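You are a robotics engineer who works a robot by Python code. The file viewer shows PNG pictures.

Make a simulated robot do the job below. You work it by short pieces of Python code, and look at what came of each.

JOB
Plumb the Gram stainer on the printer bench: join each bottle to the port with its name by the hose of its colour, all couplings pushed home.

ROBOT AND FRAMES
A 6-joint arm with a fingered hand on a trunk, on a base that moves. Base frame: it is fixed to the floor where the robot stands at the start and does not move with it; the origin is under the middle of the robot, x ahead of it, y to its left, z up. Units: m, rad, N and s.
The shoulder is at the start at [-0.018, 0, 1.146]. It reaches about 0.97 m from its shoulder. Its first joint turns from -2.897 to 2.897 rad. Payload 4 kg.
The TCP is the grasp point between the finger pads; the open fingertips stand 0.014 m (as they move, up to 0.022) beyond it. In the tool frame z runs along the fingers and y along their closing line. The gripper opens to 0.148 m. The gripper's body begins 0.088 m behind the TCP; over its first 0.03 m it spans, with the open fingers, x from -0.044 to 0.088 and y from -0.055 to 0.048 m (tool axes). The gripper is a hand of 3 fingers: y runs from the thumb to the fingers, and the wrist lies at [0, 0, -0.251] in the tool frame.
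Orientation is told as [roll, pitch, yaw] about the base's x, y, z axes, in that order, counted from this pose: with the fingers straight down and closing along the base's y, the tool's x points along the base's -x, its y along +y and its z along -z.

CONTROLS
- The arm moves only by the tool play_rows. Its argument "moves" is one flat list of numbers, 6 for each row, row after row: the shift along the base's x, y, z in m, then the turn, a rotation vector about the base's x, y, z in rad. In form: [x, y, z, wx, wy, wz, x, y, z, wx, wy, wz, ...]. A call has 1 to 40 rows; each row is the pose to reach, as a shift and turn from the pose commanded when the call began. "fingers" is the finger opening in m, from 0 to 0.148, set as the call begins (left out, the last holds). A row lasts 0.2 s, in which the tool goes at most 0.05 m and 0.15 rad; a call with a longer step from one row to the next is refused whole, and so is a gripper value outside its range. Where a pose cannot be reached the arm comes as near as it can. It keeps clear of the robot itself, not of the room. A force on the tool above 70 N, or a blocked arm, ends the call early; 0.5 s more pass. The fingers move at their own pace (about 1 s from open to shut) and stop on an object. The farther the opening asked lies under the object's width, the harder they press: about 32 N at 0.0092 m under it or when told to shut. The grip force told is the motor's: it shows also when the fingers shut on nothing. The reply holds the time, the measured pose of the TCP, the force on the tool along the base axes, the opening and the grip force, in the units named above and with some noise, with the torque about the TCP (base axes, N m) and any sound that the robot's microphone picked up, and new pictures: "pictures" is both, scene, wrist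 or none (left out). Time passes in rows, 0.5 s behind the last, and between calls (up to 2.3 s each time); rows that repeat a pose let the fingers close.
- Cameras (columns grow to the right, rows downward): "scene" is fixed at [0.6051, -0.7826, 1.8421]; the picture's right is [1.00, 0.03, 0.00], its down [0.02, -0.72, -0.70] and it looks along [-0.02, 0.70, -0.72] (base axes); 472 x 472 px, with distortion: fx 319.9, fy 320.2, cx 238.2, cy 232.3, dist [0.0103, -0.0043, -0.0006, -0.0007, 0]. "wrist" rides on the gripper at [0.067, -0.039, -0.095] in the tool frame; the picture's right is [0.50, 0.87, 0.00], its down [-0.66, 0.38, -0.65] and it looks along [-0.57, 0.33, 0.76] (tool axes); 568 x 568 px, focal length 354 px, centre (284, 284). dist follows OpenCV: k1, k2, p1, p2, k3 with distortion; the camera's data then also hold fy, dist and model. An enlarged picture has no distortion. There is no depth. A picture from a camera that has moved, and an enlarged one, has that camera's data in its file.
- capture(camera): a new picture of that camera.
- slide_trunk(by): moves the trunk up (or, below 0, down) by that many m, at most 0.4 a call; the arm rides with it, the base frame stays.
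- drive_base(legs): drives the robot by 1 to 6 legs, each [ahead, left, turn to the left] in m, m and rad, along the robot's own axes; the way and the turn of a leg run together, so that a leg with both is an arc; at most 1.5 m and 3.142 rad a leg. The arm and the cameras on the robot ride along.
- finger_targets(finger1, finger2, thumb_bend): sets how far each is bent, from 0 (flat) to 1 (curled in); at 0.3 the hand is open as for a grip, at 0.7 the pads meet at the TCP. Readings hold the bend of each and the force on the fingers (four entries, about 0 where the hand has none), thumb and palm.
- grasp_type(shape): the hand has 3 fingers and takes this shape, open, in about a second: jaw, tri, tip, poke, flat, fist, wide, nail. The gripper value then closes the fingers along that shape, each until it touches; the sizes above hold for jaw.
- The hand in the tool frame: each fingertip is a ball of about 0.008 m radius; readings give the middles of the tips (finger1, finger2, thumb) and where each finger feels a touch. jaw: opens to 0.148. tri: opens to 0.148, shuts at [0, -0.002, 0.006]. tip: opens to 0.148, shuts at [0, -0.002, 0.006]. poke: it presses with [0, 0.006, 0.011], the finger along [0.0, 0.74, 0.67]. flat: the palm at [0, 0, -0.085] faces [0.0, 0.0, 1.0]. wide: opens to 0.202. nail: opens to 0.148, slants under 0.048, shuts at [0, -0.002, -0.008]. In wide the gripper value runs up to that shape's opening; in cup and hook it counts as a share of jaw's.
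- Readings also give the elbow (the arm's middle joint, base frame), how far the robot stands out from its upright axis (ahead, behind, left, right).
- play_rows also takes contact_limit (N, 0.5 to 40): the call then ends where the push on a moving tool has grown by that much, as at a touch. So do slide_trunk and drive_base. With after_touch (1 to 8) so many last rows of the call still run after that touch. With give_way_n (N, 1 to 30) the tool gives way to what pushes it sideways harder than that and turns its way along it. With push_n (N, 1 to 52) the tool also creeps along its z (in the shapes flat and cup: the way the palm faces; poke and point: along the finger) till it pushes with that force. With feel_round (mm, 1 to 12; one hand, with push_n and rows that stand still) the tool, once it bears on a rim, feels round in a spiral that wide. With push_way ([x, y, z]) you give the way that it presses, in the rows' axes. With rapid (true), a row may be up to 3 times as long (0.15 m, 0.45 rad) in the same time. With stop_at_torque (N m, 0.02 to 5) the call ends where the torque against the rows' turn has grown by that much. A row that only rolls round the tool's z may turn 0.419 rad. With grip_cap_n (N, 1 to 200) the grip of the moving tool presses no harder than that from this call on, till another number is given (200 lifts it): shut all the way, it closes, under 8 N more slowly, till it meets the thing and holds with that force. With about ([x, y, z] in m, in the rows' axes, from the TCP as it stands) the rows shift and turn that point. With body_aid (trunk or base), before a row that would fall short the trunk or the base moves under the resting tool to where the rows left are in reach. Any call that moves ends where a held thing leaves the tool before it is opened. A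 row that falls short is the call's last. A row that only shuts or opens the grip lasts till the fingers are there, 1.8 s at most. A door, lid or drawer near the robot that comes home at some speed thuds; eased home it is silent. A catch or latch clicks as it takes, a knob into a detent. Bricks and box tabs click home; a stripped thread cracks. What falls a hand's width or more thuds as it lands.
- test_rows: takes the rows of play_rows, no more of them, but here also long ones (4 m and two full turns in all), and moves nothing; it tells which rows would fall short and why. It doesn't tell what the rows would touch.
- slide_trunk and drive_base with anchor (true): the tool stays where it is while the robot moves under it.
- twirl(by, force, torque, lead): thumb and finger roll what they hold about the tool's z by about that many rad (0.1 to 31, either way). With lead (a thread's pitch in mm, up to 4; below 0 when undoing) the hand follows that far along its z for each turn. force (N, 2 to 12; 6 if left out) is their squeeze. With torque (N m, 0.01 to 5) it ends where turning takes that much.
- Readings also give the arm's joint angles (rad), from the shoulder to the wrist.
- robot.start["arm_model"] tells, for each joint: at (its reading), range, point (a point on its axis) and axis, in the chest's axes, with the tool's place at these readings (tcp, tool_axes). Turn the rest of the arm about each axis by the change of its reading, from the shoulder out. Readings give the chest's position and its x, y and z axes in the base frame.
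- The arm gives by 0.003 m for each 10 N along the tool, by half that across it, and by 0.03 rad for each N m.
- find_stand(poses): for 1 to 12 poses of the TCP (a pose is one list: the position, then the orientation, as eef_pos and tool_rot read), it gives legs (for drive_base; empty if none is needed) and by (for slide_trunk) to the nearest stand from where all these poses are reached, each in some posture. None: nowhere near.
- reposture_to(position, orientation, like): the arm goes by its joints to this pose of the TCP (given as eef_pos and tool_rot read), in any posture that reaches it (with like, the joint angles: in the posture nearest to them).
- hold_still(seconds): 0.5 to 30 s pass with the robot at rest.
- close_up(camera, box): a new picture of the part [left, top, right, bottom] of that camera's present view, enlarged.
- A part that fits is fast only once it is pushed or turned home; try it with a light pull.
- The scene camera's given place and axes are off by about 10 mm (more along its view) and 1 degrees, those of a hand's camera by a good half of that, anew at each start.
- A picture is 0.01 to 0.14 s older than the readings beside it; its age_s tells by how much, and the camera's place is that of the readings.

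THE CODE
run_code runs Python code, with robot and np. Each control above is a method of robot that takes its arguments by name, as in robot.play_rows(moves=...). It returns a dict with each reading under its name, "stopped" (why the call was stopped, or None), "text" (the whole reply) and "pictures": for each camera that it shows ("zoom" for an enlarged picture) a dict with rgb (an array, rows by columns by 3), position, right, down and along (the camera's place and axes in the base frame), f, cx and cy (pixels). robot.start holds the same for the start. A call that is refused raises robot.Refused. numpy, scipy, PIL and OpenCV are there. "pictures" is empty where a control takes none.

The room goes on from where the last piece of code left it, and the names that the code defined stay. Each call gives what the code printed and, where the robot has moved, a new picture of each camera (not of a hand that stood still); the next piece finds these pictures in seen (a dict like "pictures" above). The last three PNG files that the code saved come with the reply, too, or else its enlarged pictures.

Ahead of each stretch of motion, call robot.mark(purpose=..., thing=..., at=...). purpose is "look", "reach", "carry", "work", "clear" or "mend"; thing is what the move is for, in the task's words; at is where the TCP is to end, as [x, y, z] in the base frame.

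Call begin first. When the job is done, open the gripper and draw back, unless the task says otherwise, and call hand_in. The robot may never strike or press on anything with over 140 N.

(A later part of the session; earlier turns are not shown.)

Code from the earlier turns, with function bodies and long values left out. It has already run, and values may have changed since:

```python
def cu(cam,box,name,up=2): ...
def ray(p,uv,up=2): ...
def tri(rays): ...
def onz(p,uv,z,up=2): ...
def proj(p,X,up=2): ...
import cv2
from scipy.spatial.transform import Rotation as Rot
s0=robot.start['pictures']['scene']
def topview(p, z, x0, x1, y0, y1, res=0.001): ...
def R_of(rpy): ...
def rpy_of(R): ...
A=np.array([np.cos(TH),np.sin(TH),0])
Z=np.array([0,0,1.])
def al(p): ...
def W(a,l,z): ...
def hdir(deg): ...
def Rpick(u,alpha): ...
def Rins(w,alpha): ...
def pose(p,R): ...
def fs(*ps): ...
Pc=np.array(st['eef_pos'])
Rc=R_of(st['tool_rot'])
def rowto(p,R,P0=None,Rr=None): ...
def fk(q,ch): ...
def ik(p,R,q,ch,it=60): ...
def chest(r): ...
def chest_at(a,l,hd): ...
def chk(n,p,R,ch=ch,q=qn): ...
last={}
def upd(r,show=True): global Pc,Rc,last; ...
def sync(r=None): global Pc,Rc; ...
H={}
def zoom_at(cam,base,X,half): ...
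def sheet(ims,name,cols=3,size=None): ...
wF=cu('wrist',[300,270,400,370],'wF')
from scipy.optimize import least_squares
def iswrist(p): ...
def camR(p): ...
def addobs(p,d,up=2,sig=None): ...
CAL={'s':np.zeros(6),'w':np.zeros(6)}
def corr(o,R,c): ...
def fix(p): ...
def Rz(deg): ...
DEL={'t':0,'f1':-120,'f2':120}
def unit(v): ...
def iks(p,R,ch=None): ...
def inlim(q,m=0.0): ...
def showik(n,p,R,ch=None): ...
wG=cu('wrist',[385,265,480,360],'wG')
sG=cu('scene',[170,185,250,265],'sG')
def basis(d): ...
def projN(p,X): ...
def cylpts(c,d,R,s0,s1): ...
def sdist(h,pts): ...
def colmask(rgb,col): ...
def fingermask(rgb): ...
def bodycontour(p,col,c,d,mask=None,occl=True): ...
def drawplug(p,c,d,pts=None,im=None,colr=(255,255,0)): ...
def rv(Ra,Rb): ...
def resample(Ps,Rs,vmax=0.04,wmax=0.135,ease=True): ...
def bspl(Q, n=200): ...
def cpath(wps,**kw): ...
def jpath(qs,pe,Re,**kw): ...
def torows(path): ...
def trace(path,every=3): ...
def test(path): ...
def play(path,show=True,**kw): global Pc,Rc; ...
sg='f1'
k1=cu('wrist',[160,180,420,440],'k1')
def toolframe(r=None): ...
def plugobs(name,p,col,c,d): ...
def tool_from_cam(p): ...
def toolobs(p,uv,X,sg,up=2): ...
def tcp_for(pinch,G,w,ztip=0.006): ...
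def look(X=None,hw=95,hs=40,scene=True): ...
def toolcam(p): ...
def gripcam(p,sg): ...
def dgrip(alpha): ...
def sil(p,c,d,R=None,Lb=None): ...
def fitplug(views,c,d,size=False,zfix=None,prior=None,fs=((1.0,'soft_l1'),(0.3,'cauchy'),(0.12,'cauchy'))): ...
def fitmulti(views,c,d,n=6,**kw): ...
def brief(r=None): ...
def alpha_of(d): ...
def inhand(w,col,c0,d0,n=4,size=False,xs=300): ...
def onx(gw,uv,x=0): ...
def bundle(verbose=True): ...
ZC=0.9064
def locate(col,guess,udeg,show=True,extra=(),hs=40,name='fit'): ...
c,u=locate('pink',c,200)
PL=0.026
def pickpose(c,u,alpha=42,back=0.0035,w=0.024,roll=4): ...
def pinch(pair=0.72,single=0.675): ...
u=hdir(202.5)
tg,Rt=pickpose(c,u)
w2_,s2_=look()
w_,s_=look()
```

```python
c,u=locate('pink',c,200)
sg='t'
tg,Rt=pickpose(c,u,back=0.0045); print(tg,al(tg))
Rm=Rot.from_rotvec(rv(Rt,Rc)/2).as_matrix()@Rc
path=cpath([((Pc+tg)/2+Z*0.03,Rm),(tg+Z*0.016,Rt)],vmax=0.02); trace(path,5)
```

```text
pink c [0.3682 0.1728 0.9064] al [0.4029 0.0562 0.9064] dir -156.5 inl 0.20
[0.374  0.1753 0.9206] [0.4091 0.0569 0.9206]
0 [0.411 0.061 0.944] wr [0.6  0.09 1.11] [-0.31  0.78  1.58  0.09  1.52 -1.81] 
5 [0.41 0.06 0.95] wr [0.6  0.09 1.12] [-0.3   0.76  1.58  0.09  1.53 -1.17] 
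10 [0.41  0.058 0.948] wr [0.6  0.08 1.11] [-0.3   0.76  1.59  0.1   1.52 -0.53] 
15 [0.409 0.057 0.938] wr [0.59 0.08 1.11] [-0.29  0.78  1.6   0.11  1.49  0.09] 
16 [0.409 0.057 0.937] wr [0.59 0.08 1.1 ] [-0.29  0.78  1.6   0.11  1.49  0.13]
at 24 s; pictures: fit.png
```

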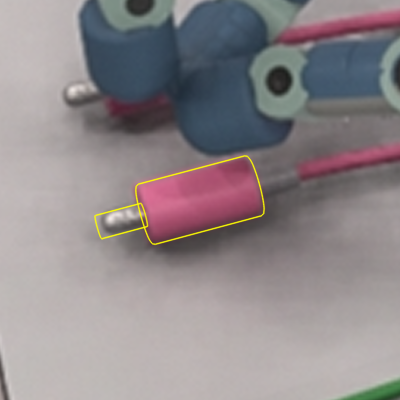

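```python
PIN=0.0095
robot.mark(purpose='mend',thing='pink hose coupling',at=[float(x) for x in tg])
r=play(path,fingers=0.024,grip_cap_n=20)
r=play([(tg+Z*dz,Rt) for dz in (0.010,0.005,0.002,0,-0.001,-0.002,-0.003,-0.004)],contact_limit=2.5); brief()
P,R=toolframe()
for t in last['fingertips']: print(P+R@np.array(t))
w_,s_=look(); wT=w_; print(tool_from_cam(w_)[0])
sheet([w_['rgb'],s_['rgb']],'fit',2,568)
```

```text
t 27.4 stop None pos [0.373  0.1764 0.9361] al [0.4085 0.0582 0.9361] rpy [-0.838, 0.0, -1.162] F [-0.9, -0.7, 0.2] w 0.0239 gf 0.1
t 29.6 stop stopped in row 8: the force on the tool changed by as much as was asked; the commanded pose now lies on the row's line, as far along as the tool got pos [0.3753 0.1775 0.9196] al [0.411  0.0586 0.9196] rpy [-0.838, 0.002, -1.162] F [-0.5, 0.1, 2.7] w 0.0225 gf 0.0
 bend [0.64, 0.64, 0.64] ff [1.7, 1.2, 0.1, 0.1, 0.1, 0.0] tq [0.03, -0.02, 0.0] 
 tips(grip) [[0.0162, 0.0081, 0.0061], [-0.0167, 0.0093, 0.006], [-0.0002, -0.0203, 0.0058]]
 touch(grip) [[0.0158, 0.0145, 0.0129], [-0.0179, 0.0144, 0.0122], None]
  ["stopped in row 8: the force on the tool changed by as much as was asked; the commanded pose now lies on the row's line, as far along as the tool got"]
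[0.3697 0.1927 0.9095]
[0.3835 0.1629 0.9086]
[0.359  0.1702 0.9308]
[0.3738 0.1765 0.9194]
at 30 s; pictures: scene, wrist, fit.png
```

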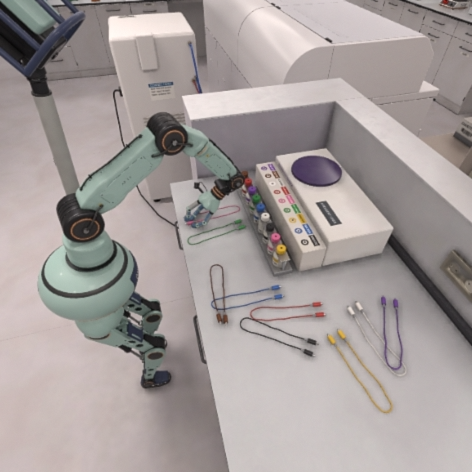

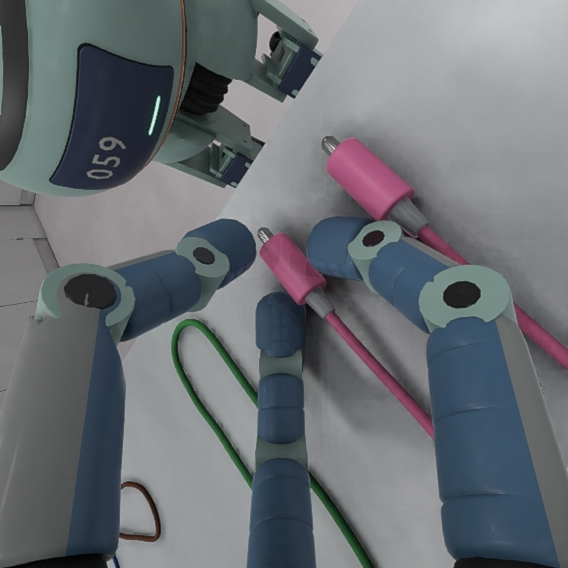

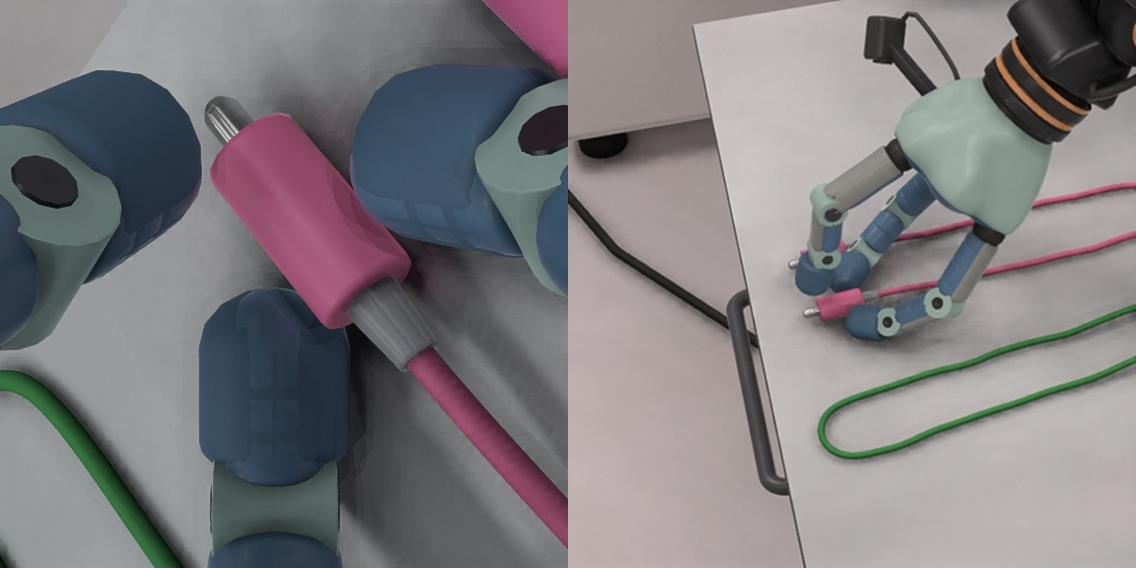

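```python
r=upd(robot.finger_targets(finger1=0.705,finger2=0.705)); brief()
w_,s_=look(); sheet([w_['rgb'],s_['rgb']],'fit',2,568)
```

```text
t 30.6 stop None pos [0.3744 0.176  0.9196] al [0.4097 0.0574 0.9196] rpy [-0.838, 0.002, -1.162] F [-0.1, 0.5, 1.0] w 0.0142 gf 2.5
 bend [0.66, 0.65, 0.64] ff [2.0, 2.1, 0.0, 0.1, 0.0, 0.1] tq [0.04, -0.01, 0.01] 
 tips(grip) [[0.0122, 0.0062, 0.008], [-0.0137, 0.0078, 0.0081], [-0.0002, -0.0203, 0.0058]]
 touch(grip) [[0.0063, 0.0062, 0.009], [-0.0078, 0.0081, 0.0106], None]
  ['mean force: [0.19, 0.29, 1.4]']
at 31 s; pictures: scene, wrist, fit.png
```

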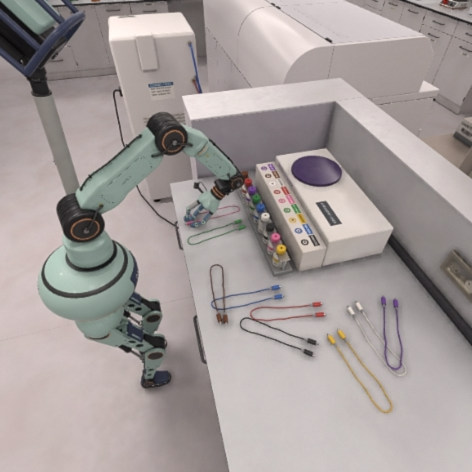

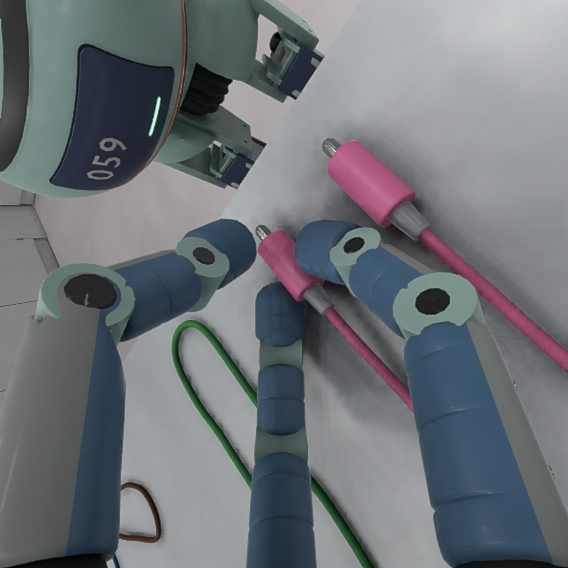

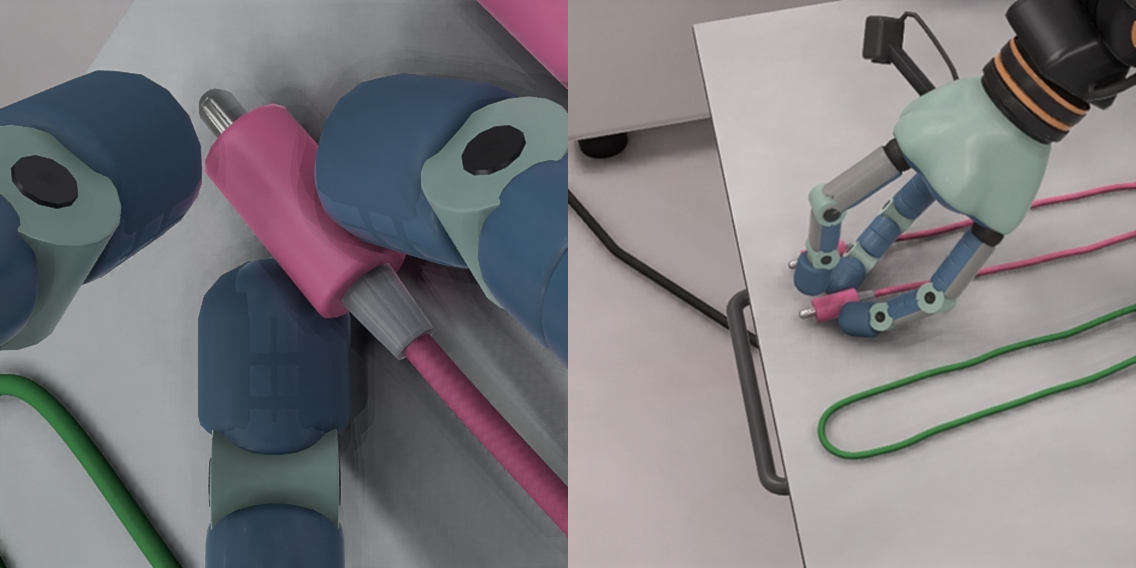

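```python
r=upd(robot.finger_targets(finger1=0.76,finger2=0.76)); brief()
w_,s_=look(); sheet([w_['rgb'],s_['rgb']],'fit',2,568)
```

```text
t 31.4 stop None pos [0.3744 0.1759 0.9193] al [0.4097 0.0573 0.9193] rpy [-0.838, 0.002, -1.162] F [0.2, 0.3, 0.1] w 0.0106 gf 6.3
 bend [0.67, 0.67, 0.64] ff [6.2, 6.2, 0.0, 0.0, 0.0, 0.0] tq [-0.05, -0.03, 0.0] 
 tips(grip) [[0.012, 0.0028, 0.0069], [-0.0131, 0.0042, 0.0067], [-0.0002, -0.0203, 0.0058]]
 touch(grip) [[0.007, 0.004, 0.0065], [-0.0072, 0.0047, 0.0083], None]
  ['mean force: [0.21, 0.14, -0.03]']
at 31 s; pictures: scene, wrist, fit.png
```

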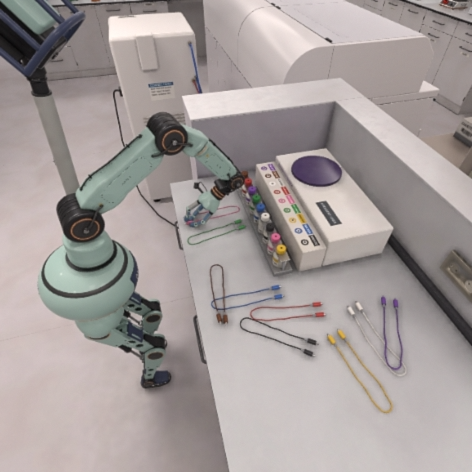

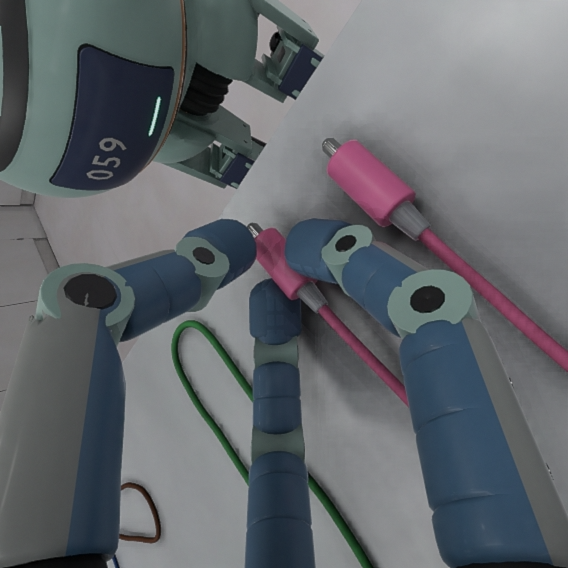

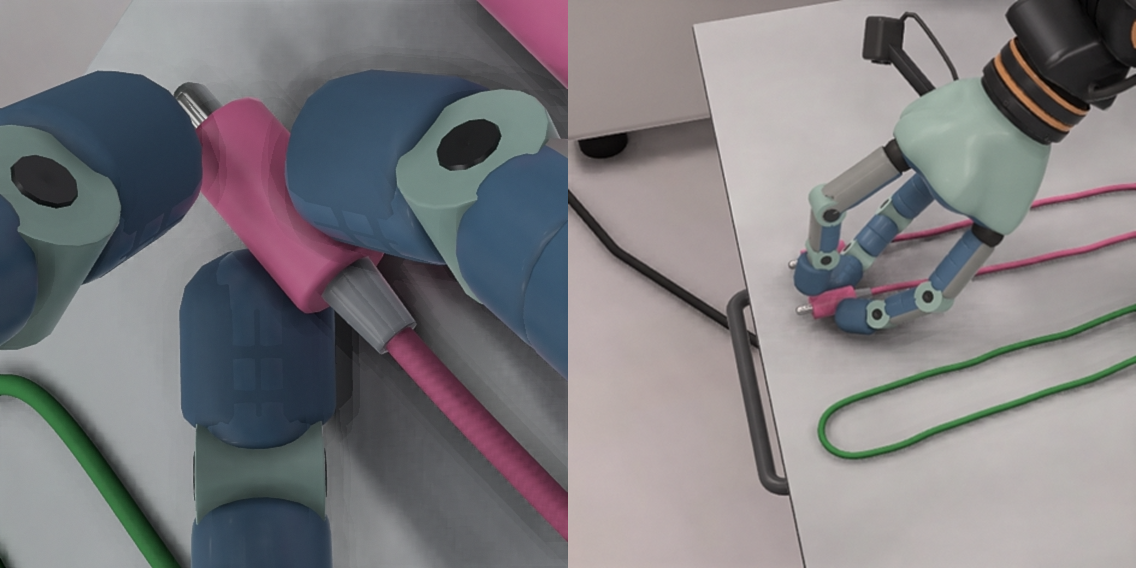

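```python
robot.mark(purpose='carry',thing='pink hose coupling to the FUCHSIN port',at=[float(x) for x in H['p_pink']+Z*0.025])
r=play([(Pc+Z*dz,Rt) for dz in (0.004,0.012,0.021,0.027)]); brief()
w_,s_=look()
if not r['stopped']:
    r=upd(robot.finger_targets(thumb_bend=0.69)); brief()
w2_,s2_=look(); sheet([w_['rgb'],w2_['rgb'],s2_['rgb']],'fit',3,568)
```

```text
t 32.5 stop None pos [0.3717 0.1763 0.9461] al [0.4072 0.0585 0.9461] rpy [-0.838, 0.003, -1.162] F [-0.1, 0.0, -0.4] w 0.0107 gf 6.3
 bend [0.67, 0.67, 0.64] ff [6.3, 6.1, 0.1, 0.1, 0.1, 0.0] tq [0.03, -0.01, 0.01] 
 tips(grip) [[0.012, 0.0028, 0.0069], [-0.0131, 0.0042, 0.0067], [-0.0002, -0.0203, 0.0058]]
 touch(grip) [[0.0059, 0.0031, 0.0074], [-0.0065, 0.0038, 0.0073], None]
t 33.5 stop None pos [0.3716 0.1763 0.9459] al [0.4071 0.0585 0.9459] rpy [-0.84, 0.001, -1.162] F [0.1, 1.0, -0.7] w 0.0026 gf 7.0
 bend [0.67, 0.66, 0.7] ff [6.3, 6.4, 0.0, 0.1, 1.9, 0.1] tq [-0.03, 0.03, 0.02] 
 tips(grip) [[0.0121, 0.0041, 0.007], [-0.0126, 0.0051, 0.0071], [-0.0001, -0.0088, 0.0066]]
 touch(grip) [[0.0066, 0.0052, 0.0085], [-0.0074, 0.0064, 0.0089], [-0.0016, -0.0045, 0.0112]]
  ['mean force: [0.14, -0.14, -0.33]']
at 33 s; pictures: scene, wrist, fit.png
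```

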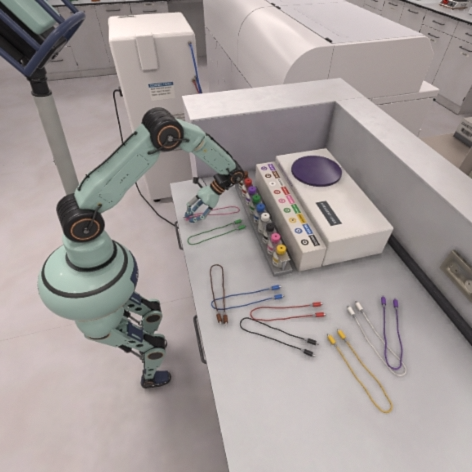

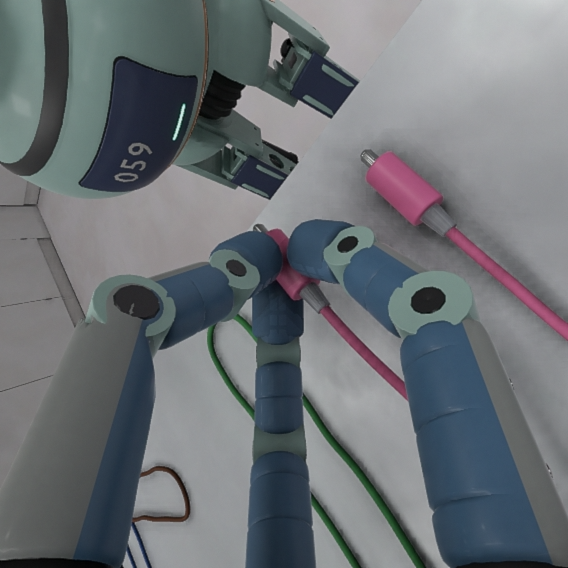

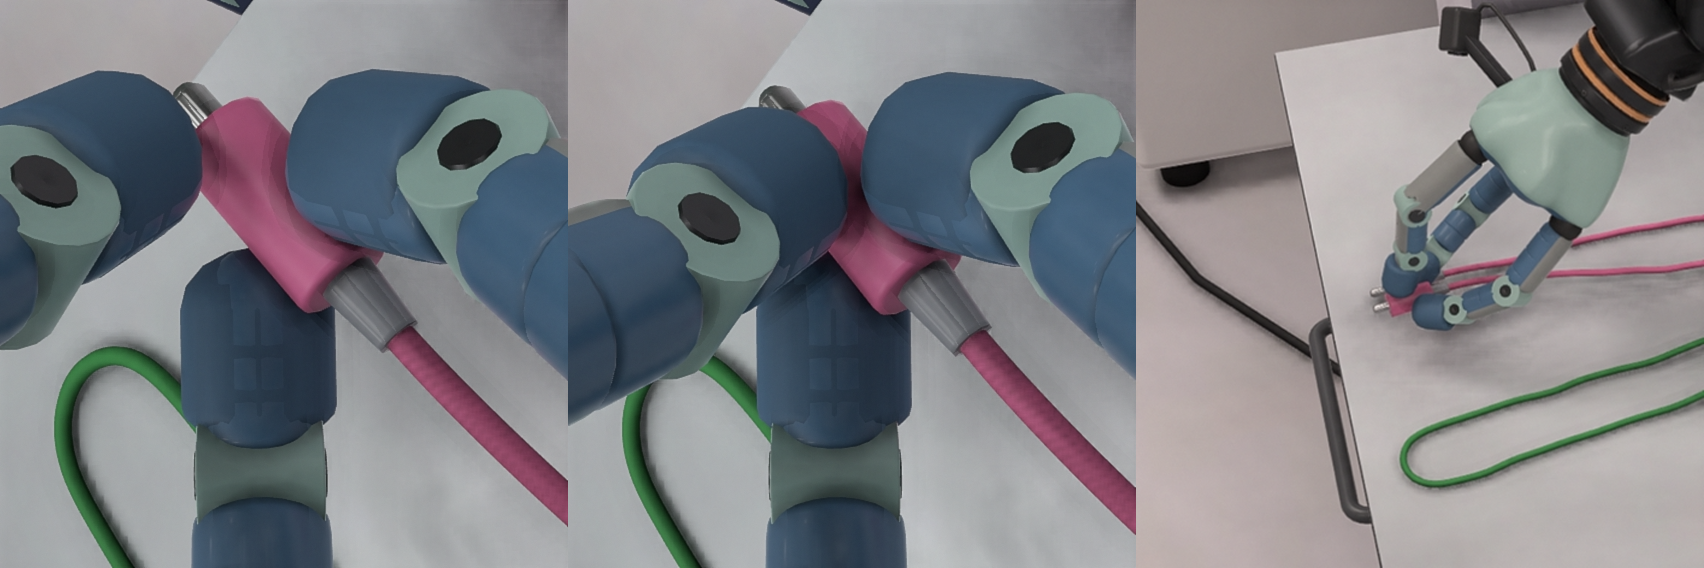

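```python
LPB=0.0438  # pin-ball centre to boot end
def handpose(w,pin,boot,up=1,x0=-0.0003):
    gw=gripcam(w,sg); o,d1=ray(gw,pin,up); _,d2=ray(gw,boot,up)
    def res(t):
        a=o+d1*t[0];b=o+d2*t[1];m=a+(b-a)*0.58
        return [(np.linalg.norm(a-b)-LPB)/0.0005,(m[0]-x0)/0.001,(a[0]-b[0])/0.003]
    t=least_squares(res,[0.14,0.12]).x; a=o+d1*t[0];b=o+d2*t[1]; d=unit(a-b)
    print('pin',a,'boot',b,'len %.4f'%np.linalg.norm(a-b),'d',d,'alpha %.1f'%alpha_of(d)); return a,d
pinH,dH=handpose(w2_,(212,106),(407,338))
PB=0.0068 # pin-ball centre to front face
def inspose(hole,wdeg,h,pinH,dH):
    # pose with the pin's tip h above the hole's mouth and the plug upright
    G=Rins(Rz(wdeg)@-A,alpha_of(dH)); dw=G@dH; ax=np.cross(dw,-Z)
    G=Rot.from_rotvec(ax).as_matrix()@G
    return hole+Z*(h+0.0027)-G@pinH,G@Rz(DEL[sg])
hole=H['p_pink']
tg,Rt=inspose(hole,-25,0.016,pinH,dH); showik('hover',tg,Rt)
Rm=Rot.from_rotvec(rv(Rt,Rc)*0.3).as_matrix()@Rc; Rm2=Rot.from_rotvec(rv(Rt,Rc)*0.85).as_matrix()@Rc
path=cpath([(W(0.48,0.03,1.08),Rm),(W(0.72,-0.02,1.12),Rm2),(tg,Rt)],vmax=0.035); trace(path,2)
```

```text
pin [-0.0019 -0.0099  0.03  ] boot [ 0.0005  0.0178 -0.0037] len 0.0437 d [-0.0546 -0.6335  0.7718] alpha 39.4
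hover [([-0.22, 0.53, 1.55, -0.86, 0.5, 1.34], True), ([-0.22, 0.53, 1.55, 2.28, -0.51, -1.81], True)]
0 [0.419 0.055 0.962] wr [0.6  0.07 1.14] [-0.29  0.71  1.6   0.1   1.5   0.15] 
2 [0.458 0.042 1.017] wr [0.59 0.06 1.23] [-0.26  0.55  1.61  0.06  1.44  0.24] 
4 [0.507 0.027 1.063] wr [0.59 0.04 1.3 ] [-0.24  0.43  1.58 -0.    1.36  0.32] 
6 [0.568 0.012 1.092] wr [0.59 0.03 1.34] [-0.22  0.39  1.52 -0.08  1.22  0.42] 
8 [ 0.634 -0.002  1.104] wr [0.6  0.02 1.35] [-0.2   0.4   1.48 -0.18  1.04  0.54] 
10 [ 0.699 -0.014  1.101] wr [0.6  0.02 1.33] [-0.2   0.44  1.48 -0.35  0.79  0.75] 
12 [ 0.747 -0.022  1.072] wr [0.61 0.03 1.27] [-0.21  0.51  1.54 -0.73  0.54  1.19] 
13 [ 0.754 -0.023  1.062] wr [0.61 0.03 1.26] [-0.22  0.53  1.55 -0.86  0.5   1.34]
at 33 s; pictures: none, as the robot has not moved
```

```python
r=play(path); brief()
w_,s_=look(hw=120); sheet([w_['rgb'],s_['rgb']],'fit',2,700)
```

```text
t 36.7 stop None pos [0.7249 0.2007 1.063 ] al [ 0.7518 -0.0226  1.063 ] rpy [0.688, 0.049, -1.709] F [0.5, -0.5, -0.6] w 0.0025 gf 7.2
 bend [0.67, 0.66, 0.7] ff [6.1, 6.1, 0.0, 0.0, 1.5, 0.1] tq [0.04, 0.01, 0.0] 
 tips(grip) [[0.0121, 0.0041, 0.007], [-0.0119, 0.0047, 0.0068], [-0.0001, -0.0088, 0.0066]]
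 touch(grip) [[0.006, 0.0056, 0.0075], [-0.0065, 0.0059, 0.008], [-0.001, -0.0028, 0.0112]]
at 37 s; pictures: scene, wrist, fit.png
```

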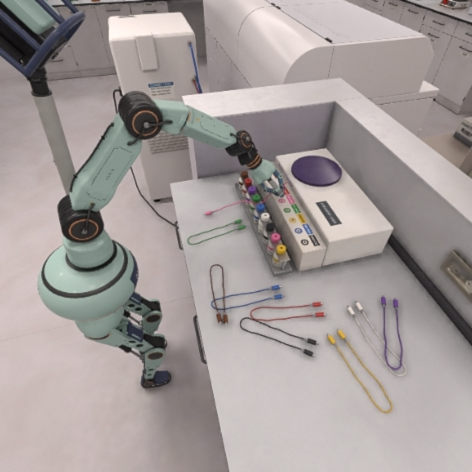

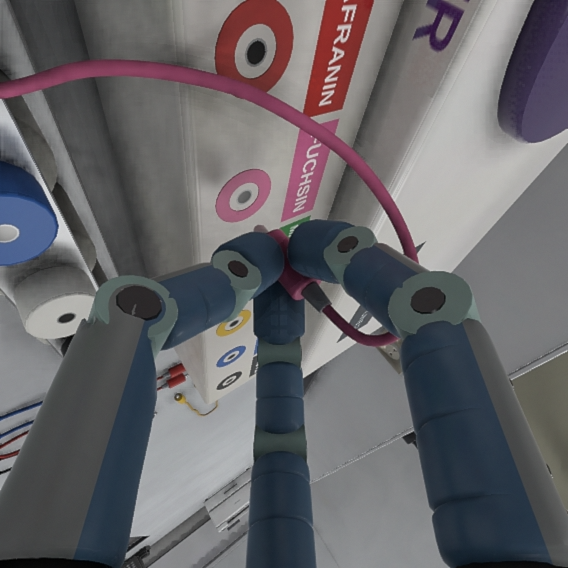

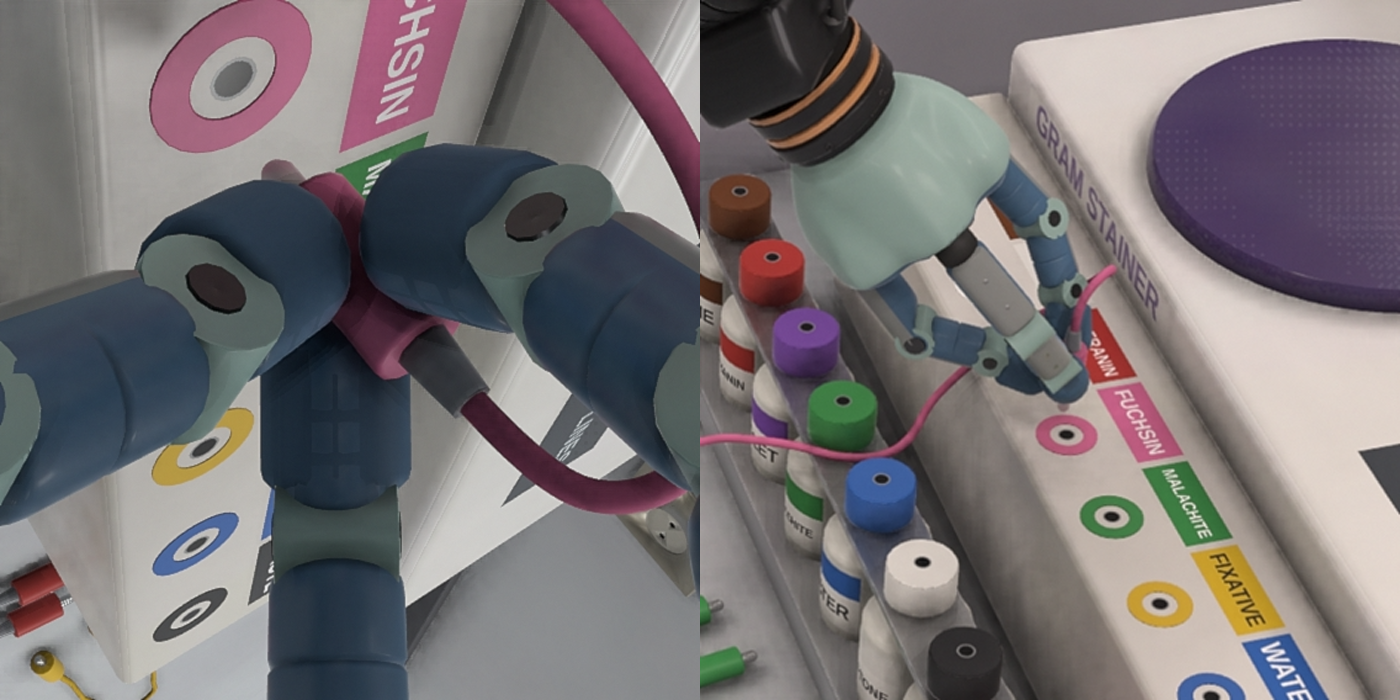

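```python
def rectify(f,X,half=0.02,res=0.0001):
    n=int(2*half/res); g=(np.arange(n)+0.5)*res-half
    Xg=X+g[None,:,None]*np.array([1,0,0])+g[:,None,None]*np.array([0,-1,0])
    uv=projN(f,Xg.reshape(-1,3)).reshape(n,n,2)-0.5
    return cv2.remap(f['rgb'],uv[...,0].astype(np.float32),uv[...,1].astype(np.float32),cv2.INTER_CUBIC),g
def findhole(p,X,search=0.005):
    f=fix(p); im,g=rectify(f,X,0.016); gray=im.astype(np.float32).min(2)
    k=np.arange(-45,46)*0.0001; rr=np.hypot(*np.meshgrid(k,k))
    K=((rr>0.0031)&(rr<0.0036)).astype(np.float32); K/=K.sum(); D=((rr<0.0028)&(rr>0.0018)).astype(np.float32); K-=D/D.sum()
    S=cv2.filter2D(gray,-1,K); m=np.hypot(*np.meshgrid(g,g))<search; S[~m]=-1e3
    i,j=np.unravel_index(S.argmax(),S.shape)
    Y=X+np.array([g[j],-g[i],0]); im=np.ascontiguousarray(im); cv2.circle(im,(int(j),int(i)),30,(255,255,0),1)
    return Y,projN(f,Y),float(S.max()),im
def seeholes(names,base=None,add=True,thr=12,name='holes'):
    base=fix(base or robot.capture(camera='wrist')['pictures']['wrist']); ims=[];out={}
    for n in names:
        dist=(H[n]-base['position'])@base['along']
        if dist<0.03: continue
        p=zoom_at('wrist',base,H[n],int(max(48,0.016/dist*354)))
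        if p is None: continue
        Y,uv,sc,im=findhole(p,H[n]); cv2.putText(im,n,(3,14),0,0.5,(255,0,0),1); ims.append(im); out[n]=(p,uv,sc,Y)
        print(n,'off',np.round((Y-H[n])[:2]*1000,1),'score %.0f'%sc)
        if add and sc>thr: addobs(p,{n:uv},up=1,sig=max(0.0005,0.00015/dist))
    if name: sheet(ims,name,min(5,len(ims)),220)
    return out
out=seeholes(['p_pink','p_red','p_yellow','p_blue','p_black','b_white','b_blue'],add=False)
```

```text
p_pink off [2.9 0.2] score 30
p_red off [2.6 1.5] score 38
p_yellow off [ 3.2 -1.4] score 45
p_blue off [ 4.  -2.5] score 44
p_black off [ 2.7 -4.2] score 40
b_white off [ 0.  -0.8] score 53
b_blue off [-3.1  2.3] score 33
at 38 s; pictures: holes.png
```

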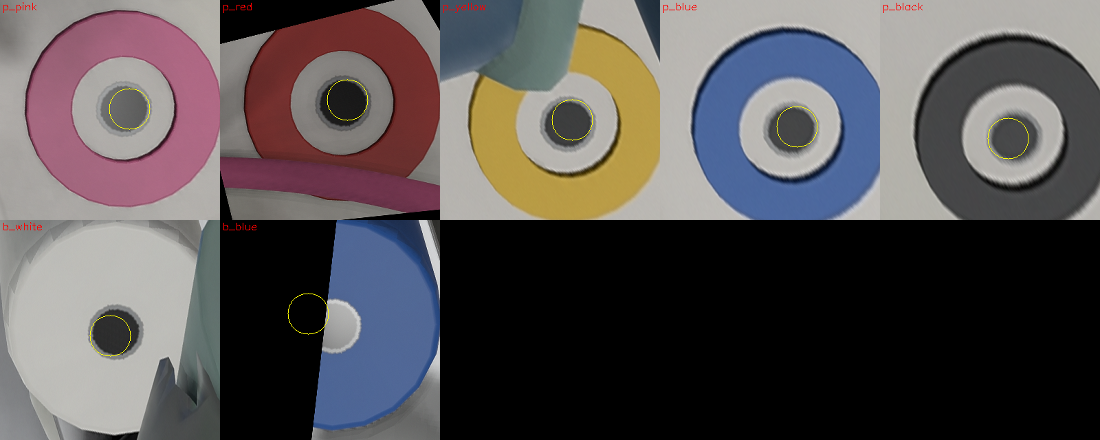

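```python
def findhole(p,X,search=0.005,port=False):
    f=fix(p); im,g=rectify(f,X,0.016); F=cv2.GaussianBlur(im.astype(np.float32),(0,0),1.2)
    gx=cv2.Sobel(F,cv2.CV_32F,1,0);gy=cv2.Sobel(F,cv2.CV_32F,0,1); M=np.sqrt(np.sqrt((gx**2+gy**2).sum(2)))
    k=np.arange(-90,91)*0.0001; rr=np.hypot(*np.meshgrid(k,k)); K=np.zeros_like(rr,np.float32)
    for r0,wt in ((0.0032,1),(0.004,0.6))+(((0.0075,1),) if port else ()):
        R_=np.exp(-0.5*((rr-r0)/0.00018)**2); K+=wt*R_/R_.sum()
    D=(rr<0.0026); K-=K.sum()*D/D.sum()
    S=cv2.filter2D(M,-1,K); m=np.hypot(*np.meshgrid(g,g))<search; S[~m]=-1e3
    i,j=np.unravel_index(S.argmax(),S.shape)
    Y=X+np.array([g[j],-g[i],0]); im=np.ascontiguousarray(im); cv2.circle(im,(int(j),int(i)),45,(255,255,0),1)
    return Y,projN(f,Y),float(S.max()),im
def seeholes(names,base=None,add=True,thr=6,name='holes',search=0.005):
    base=fix(base or robot.capture(camera='wrist')['pictures']['wrist']); ims=[];out={}
    for n in names:
        dist=(H[n]-base['position'])@base['along']
        if dist<0.03: continue
        p=zoom_at('wrist',base,H[n],int(min(140,max(48,0.016/dist*354))))
        if p is None: continue
        Y,uv,sc,im=findhole(p,H[n],search,n[0]=='p'); cv2.putText(im,n,(3,14),0,0.5,(255,0,0),1); ims.append(im); out[n]=(p,uv,sc,Y)
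        print(n,'off',np.round((Y-H[n])[:2]*1000,1),'score %.1f'%sc,end='; ')
        if add and sc>thr: addobs(p,{n:uv},up=1,sig=max(0.0007,0.00015/dist))
    print()
    if name and ims: sheet(ims,name,min(6,len(ims)),180)
    return out
out=seeholes(['p_pink','p_red','p_yellow','p_blue','p_black','b_white'])
s=bundle(1); print(list(CAL['V'].items())[-1])
z_=robot.close_up(camera='wrist',box=[220,180,340,300])['pictures']['zoom']; zs=zoom_at('scene',fix(s0),H['p_pink']+Z*0.02,20)
sheet([z_['rgb'],zs['rgb']],'fit',2,568)
```

```text
p_pink off [2.  0.2] score 19.7; p_red off [1.9 1. ] score 26.0; p_yellow off [ 2.7 -2. ] score 23.5; p_blue off [ 3.  -2.9] score 24.6; p_black off [ 3.3 -3.6] score 20.9; b_white off [ 0.9 -0.3] score 16.2; 
scene [-0.0046 -0.0022  0.0127 -0.002  -0.      0.0004] [0.0034 0.0026 0.0027 0.0022 0.0027 0.0024]
wrist [ 0.0001 -0.0043 -0.0039 -0.01    0.0026 -0.0037] [0.0004 0.0004 0.0009 0.0018 0.0015 0.0018]
rms 0.000133293699848881 max 0.0005646398567353828 p_green
b_blue [0.6558 0.1819 1.0024] [ 0.6802 -0.0202  1.0024] [0.0008 0.0008 0.0008]
p_pink [0.7387 0.2005 1.0153] [ 0.765  -0.0269  1.0153] [0.0009 0.0008 0.0009]
((np.float64(0.6453), np.float64(0.2764), np.float64(1.1146)), array([-0.0003, -0.0001,  0.0002,  0.0008, -0.0003, -0.    ]))
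at 38 s; pictures: holes.png, fit.png
```

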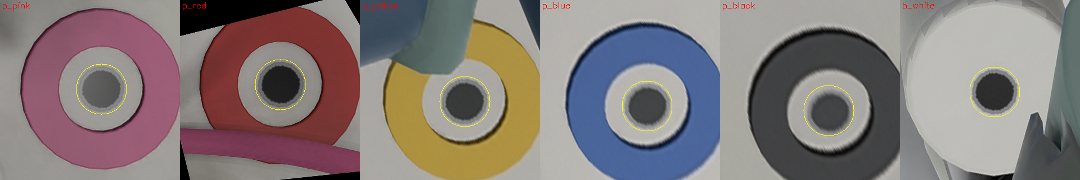

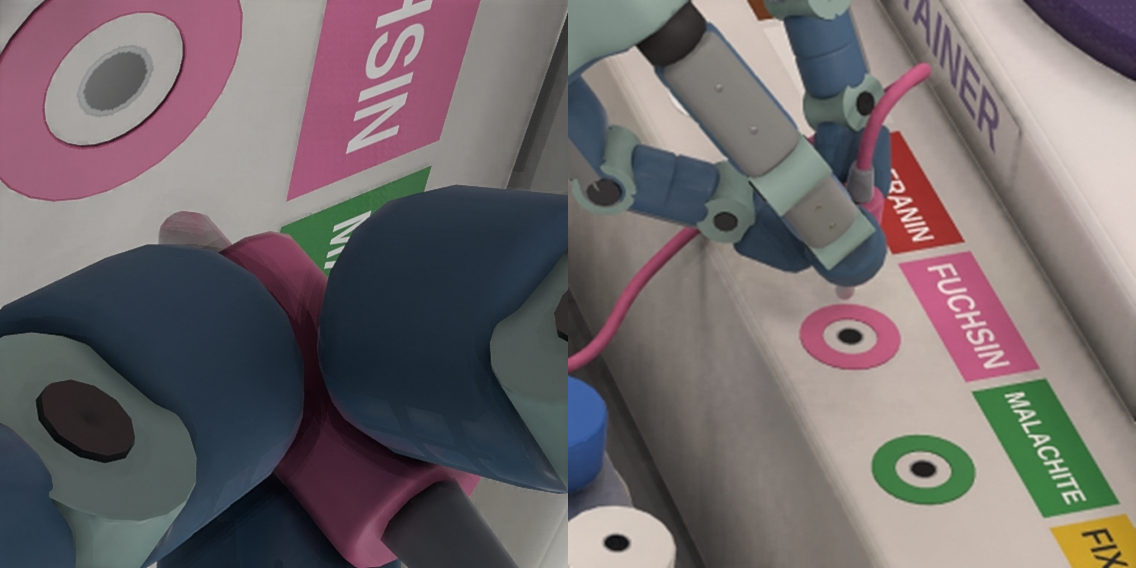

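```python
def anchored(p,X,uv):
    # shift the camera so that X projects on uv
    f=fix(p); o,d=ray(f,uv,1); t=(X-o)@d; f['position']=o+(X-(o+d*t)); return f
def pinrel(zw,pin_w,zs,pin_s,hname):
    X=H[hname]; rays=[]
    for p,pin in ((zw,pin_w),(zs,pin_s)):
        if p is None or pin is None: continue
        Y,uv,sc,im=findhole(p,X,0.004,hname[0]=='p'); f=anchored(p,X,uv); rays.append(ray(f,pin,1)); print('hole off',np.round((Y-X)[:2]*1000,1),'score %.0f'%sc)
    P_,e=tri(rays); print('pin-hole mm',np.round((P_-X)*1000,1),'al',np.round(al(P_-X)*1000,1),'err',np.round(np.array(e)*1000,2))
    return P_-X,rays
rel,rays=pinrel(z_,(188,240),zs,((846-568)*472/568,290*472/568),'p_pink')
Pt,Rt_=tool_from_cam(z_); f=anchored(z_,H['p_pink'],findhole(z_,H['p_pink'],0.004,True)[1]); Pt=Pt+f['position']-fix(z_)['position']
print('pin in hand',Rt_.T@(H['p_pink']+rel-Pt))
k=568/700
pinH,dH=handpose(w_,(283*k,177*k),(474*k,402*k))
print(Rt_@dH)
```

```text
hole off [ 0.4 -0.2] score 21
hole off [-0. -0.] score 18
pin-hole mm [-3.2 -2.5 18.6] al [-3.8 -1.4 18.6] err [0.14 0.14]
pin in hand [-0.0013 -0.0102  0.0286]
pin [-0.0021 -0.0094  0.0303] boot [ 0.0007  0.0182 -0.0035] len 0.0437 d [-0.0637 -0.6303  0.7738] alpha 39.2
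[ 0.0003 -0.0152 -0.9999]
at 38 s; pictures: none, as the robot has not moved
```

```python
robot.mark(purpose='work',thing='pink hose coupling into the FUCHSIN port',at=[float(x) for x in Pc-rel-Z*0.007])
r=play(cpath([(Pc-rel+Z*0.0055,Rc)],vmax=0.008))
def zooms(hname,hs=20):
    z_=robot.close_up(camera='wrist',box=[215,175,335,295])['pictures']['zoom']; zs=zoom_at('scene',fix(s0),H[hname]+Z*0.015,hs); return z_,zs
z_,zs=zooms('p_pink'); sheet([z_['rgb'],zs['rgb']],'fit',2,568)
```

```text
t 38.6 stop None pos [0.7284 0.2025 1.0498] al [ 0.7557 -0.0219  1.0498] rpy [0.688, 0.049, -1.708] F [0.9, -1.2, -0.7] w 0.0025 gf 7.0
at 39 s; pictures: scene, wrist, fit.png
```

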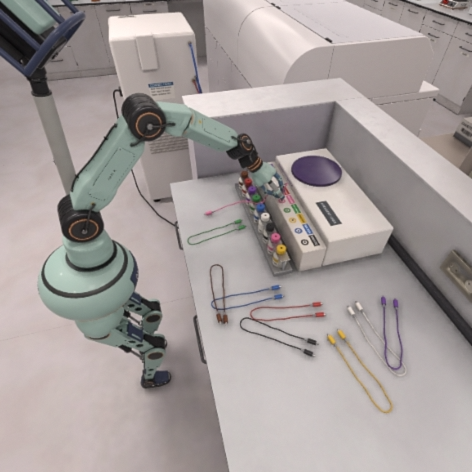

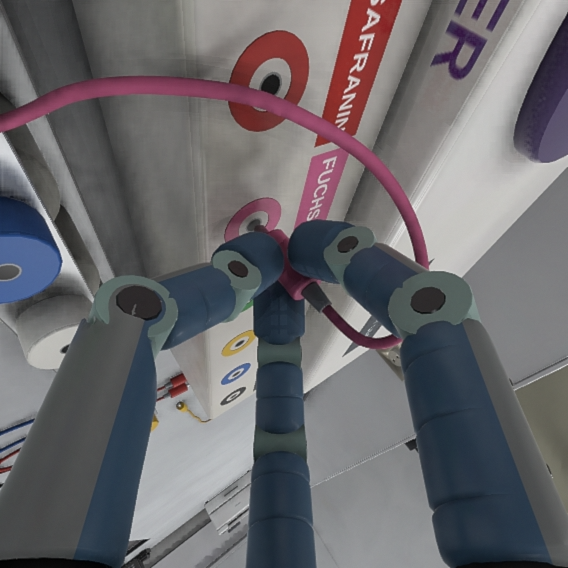

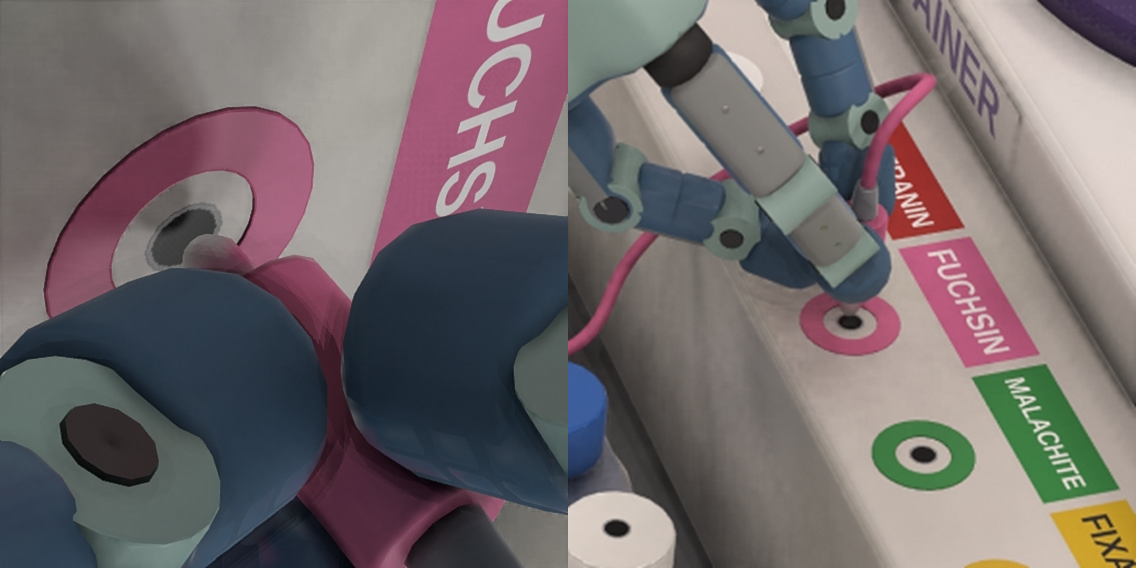

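```python
rel,rays=pinrel(z_,(212,263),zs,((850-568)*472/568,308*472/568),'p_pink')
P0=Pc.copy(); cor=np.r_[-rel[:2],0]; zhome=Pc[2]-rel[2]-PB; print('home z',zhome)
r=play([(P0+cor-Z*dz,Rc) for dz in np.arange(0.002,0.0165,0.002)],contact_limit=5); brief()
z_,zs=zooms('p_pink'); sheet([z_['rgb'],zs['rgb']],'fit',2,568)
```

```text
hole off [ 0.  -0.8] score 12
hole off [-0. -0.] score 12
pin-hole mm [-0.3  0.9  4.4] al [-0.1  1.   4.4] err [0.1 0.1]
home z 1.0381202563454273
t 40.4 stop stopped in row 6: the force on the tool changed by as much as was asked; the commanded pose now lies on the row's line, as far along as the tool got pos [0.7295 0.2013 1.044 ] al [ 0.7564 -0.0234  1.044 ] rpy [0.688, 0.049, -1.708] F [0.2, -0.4, 0.9] w 0.0021 gf 7.7
 bend [0.67, 0.66, 0.7] ff [6.5, 6.5, 0.1, 0.0, 1.9, 0.0] tq [-0.04, -0.04, 0.02] 
 tips(grip) [[0.0121, 0.0041, 0.007], [-0.0116, 0.0059, 0.0061], [0.0, -0.0078, 0.0059]]
 touch(grip) [[0.0058, 0.0051, 0.0072], [-0.0066, 0.0062, 0.0072], [-0.0009, -0.0028, 0.0107]]
  ["stopped in row 6: the force on the tool changed by as much as was asked; the commanded pose now lies on the row's line, as far along as the tool got"]
at 40 s; pictures: scene, wrist, fit.png
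```

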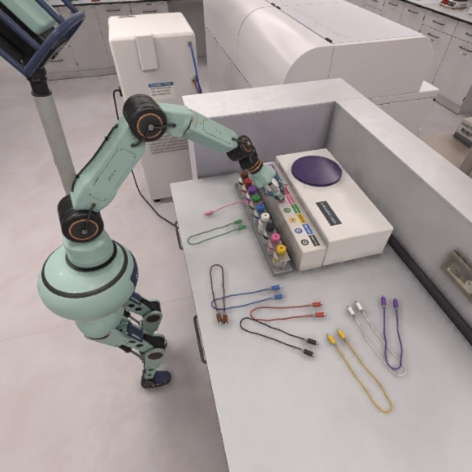

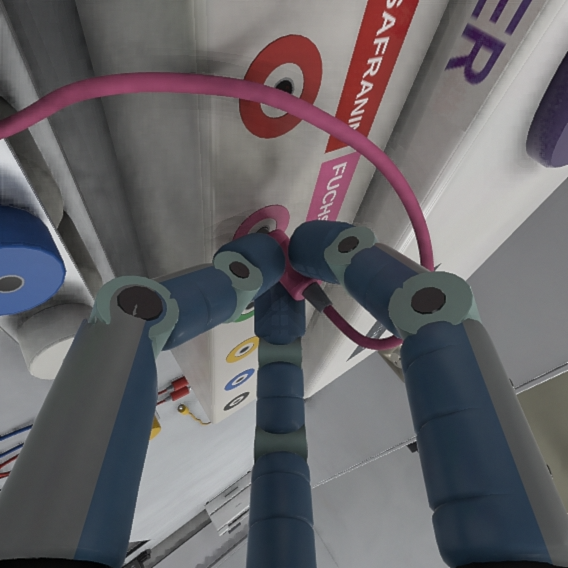

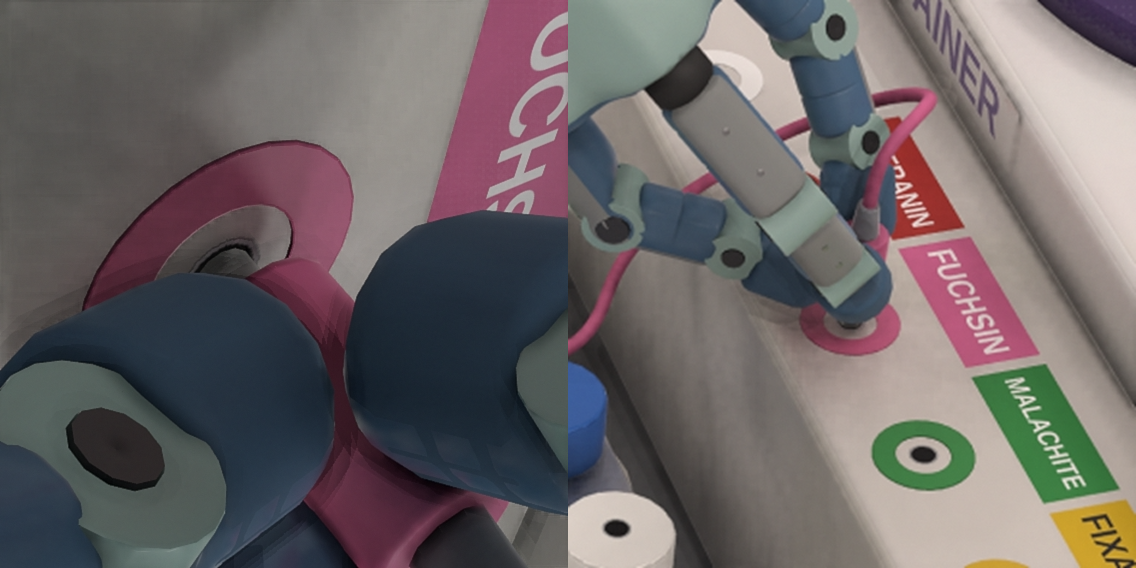

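```python
P0=Pc.copy()
r=play([(P0-Z*dz,Rc) for dz in (0.002,0.004,0.006,0.008,0.010,0.011,0.011,0.011)],contact_limit=16); brief()
z_,zs=zooms('p_pink'); sheet([z_['rgb'],zs['rgb']],'fit',2,568)
```

```text
t 42.4 stop None pos [0.7263 0.2024 1.0365] al [ 0.7537 -0.0214  1.0365] rpy [0.691, 0.051, -1.708] F [-3.3, 0.5, 6.8] w 0.0026 gf 6.5
OFF [-0.0032  0.0011  0.0035]
 bend [0.68, 0.67, 0.69] ff [6.6, 6.5, 0.1, 0.1, 0.1, 0.0] tq [-0.02, -0.08, 0.0] 
 tips(grip) [[0.0105, 0.0043, 0.0072], [-0.0111, 0.0054, 0.0073], [-0.0001, -0.0097, 0.0061]]
 touch(grip) [[0.0061, 0.0062, 0.0096], [-0.0054, 0.0078, 0.0091], None]
  ['mean force: [-2.07, 0.35, 7.15]']
at 42 s; pictures: scene, wrist, fit.png
```

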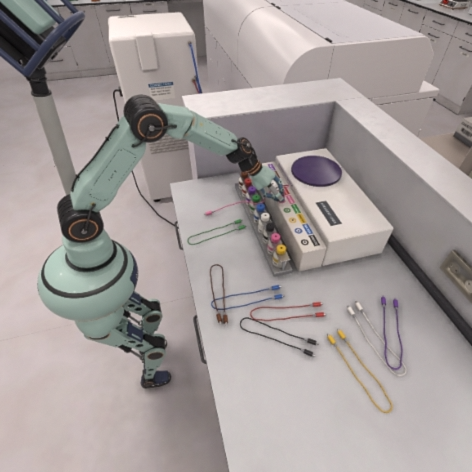

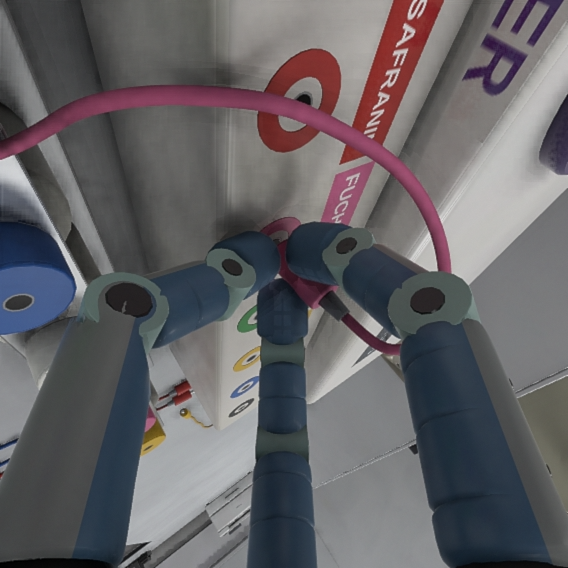

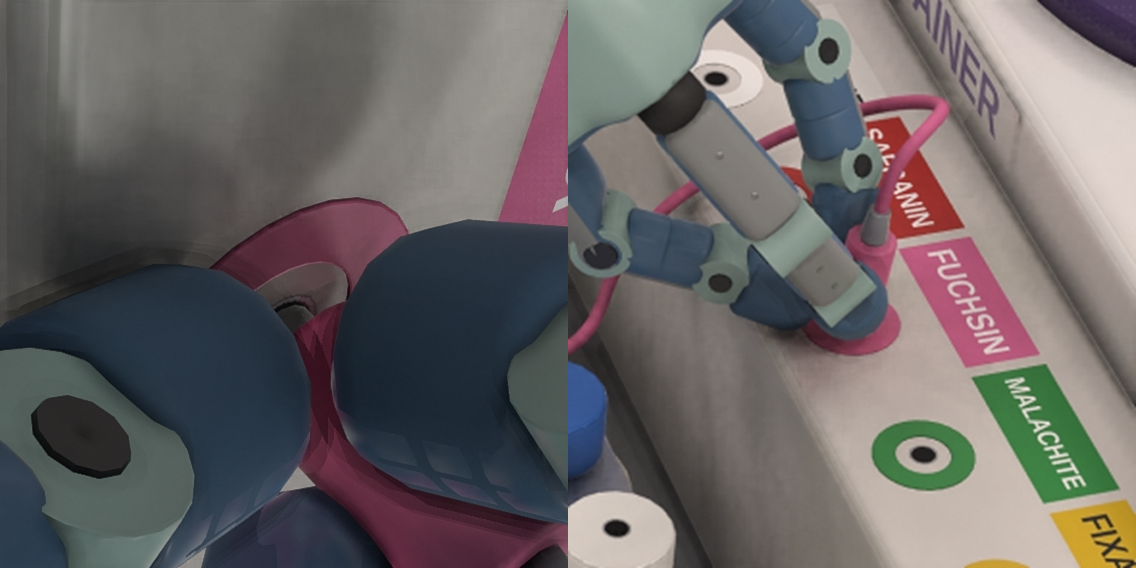

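```python
def play(path,show=True,**kw):
    global Pc,Rc
    while path:
        part,path=path[:40],path[40:]
        r=upd(robot.play_rows(moves=torows(part),**kw),show)
        if r['stopped'] or 'push_n' in kw or 'give_way_n' in kw: sync(); break
        Pc,Rc=part[-1][0].copy(),part[-1][1].copy()
        if np.linalg.norm(Pc-r['eef_pos'])>0.004: print('OFF',np.array(r['eef_pos'])-Pc)
    return r
Pc=P0-Z*0.011
wdir=Rz(-25)@-A
robot.mark(purpose='mend',thing='pink hose coupling in the FUCHSIN port',at=[float(x) for x in P0])
r=play([(P0-Z*0.0065-wdir*0.001,Rc)]); brief()
r=upd(robot.finger_targets(finger1=0.648,finger2=0.648)); brief()
z_,zs=zooms('p_pink'); w_,s_=look(scene=False); sheet([w_['rgb'],zs['rgb']],'fit',2,568)
```

```text
t 42.8 stop None pos [0.7293 0.2029 1.037 ] al [ 0.7567 -0.0218  1.037 ] rpy [0.688, 0.049, -1.71] F [-3.3, -0.4, 2.0] w 0.0013 gf 6.0
 bend [0.68, 0.67, 0.69] ff [5.8, 5.5, 0.0, 0.1, 0.0, 0.0] tq [-0.02, 0.02, -0.03] 
 tips(grip) [[0.0111, 0.0027, 0.0065], [-0.0121, 0.0053, 0.0074], [-0.0001, -0.0097, 0.0061]]
 touch(grip) [[0.0058, 0.0052, 0.0081], [-0.0061, 0.0069, 0.0089], None]
t 43.8 stop None pos [0.7304 0.2017 1.0361] al [ 0.7574 -0.0233  1.0361] rpy [0.685, 0.049, -1.71] F [0.6, 0.0, 0.1] w 0.0097 gf 0.1
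 bend [0.64, 0.64, 0.69] ff [0.0, 0.0, 0.0, 0.0, 0.0, 0.0] tq [-0.02, -0.02, 0.0] 
 tips(grip) [[0.0172, 0.0081, 0.007], [-0.0172, 0.0092, 0.0069], [-0.0001, -0.0097, 0.0061]]
  ['mean force: [-0.68, 0.1, 0.32]']
at 44 s; pictures: scene, wrist, fit.png
```

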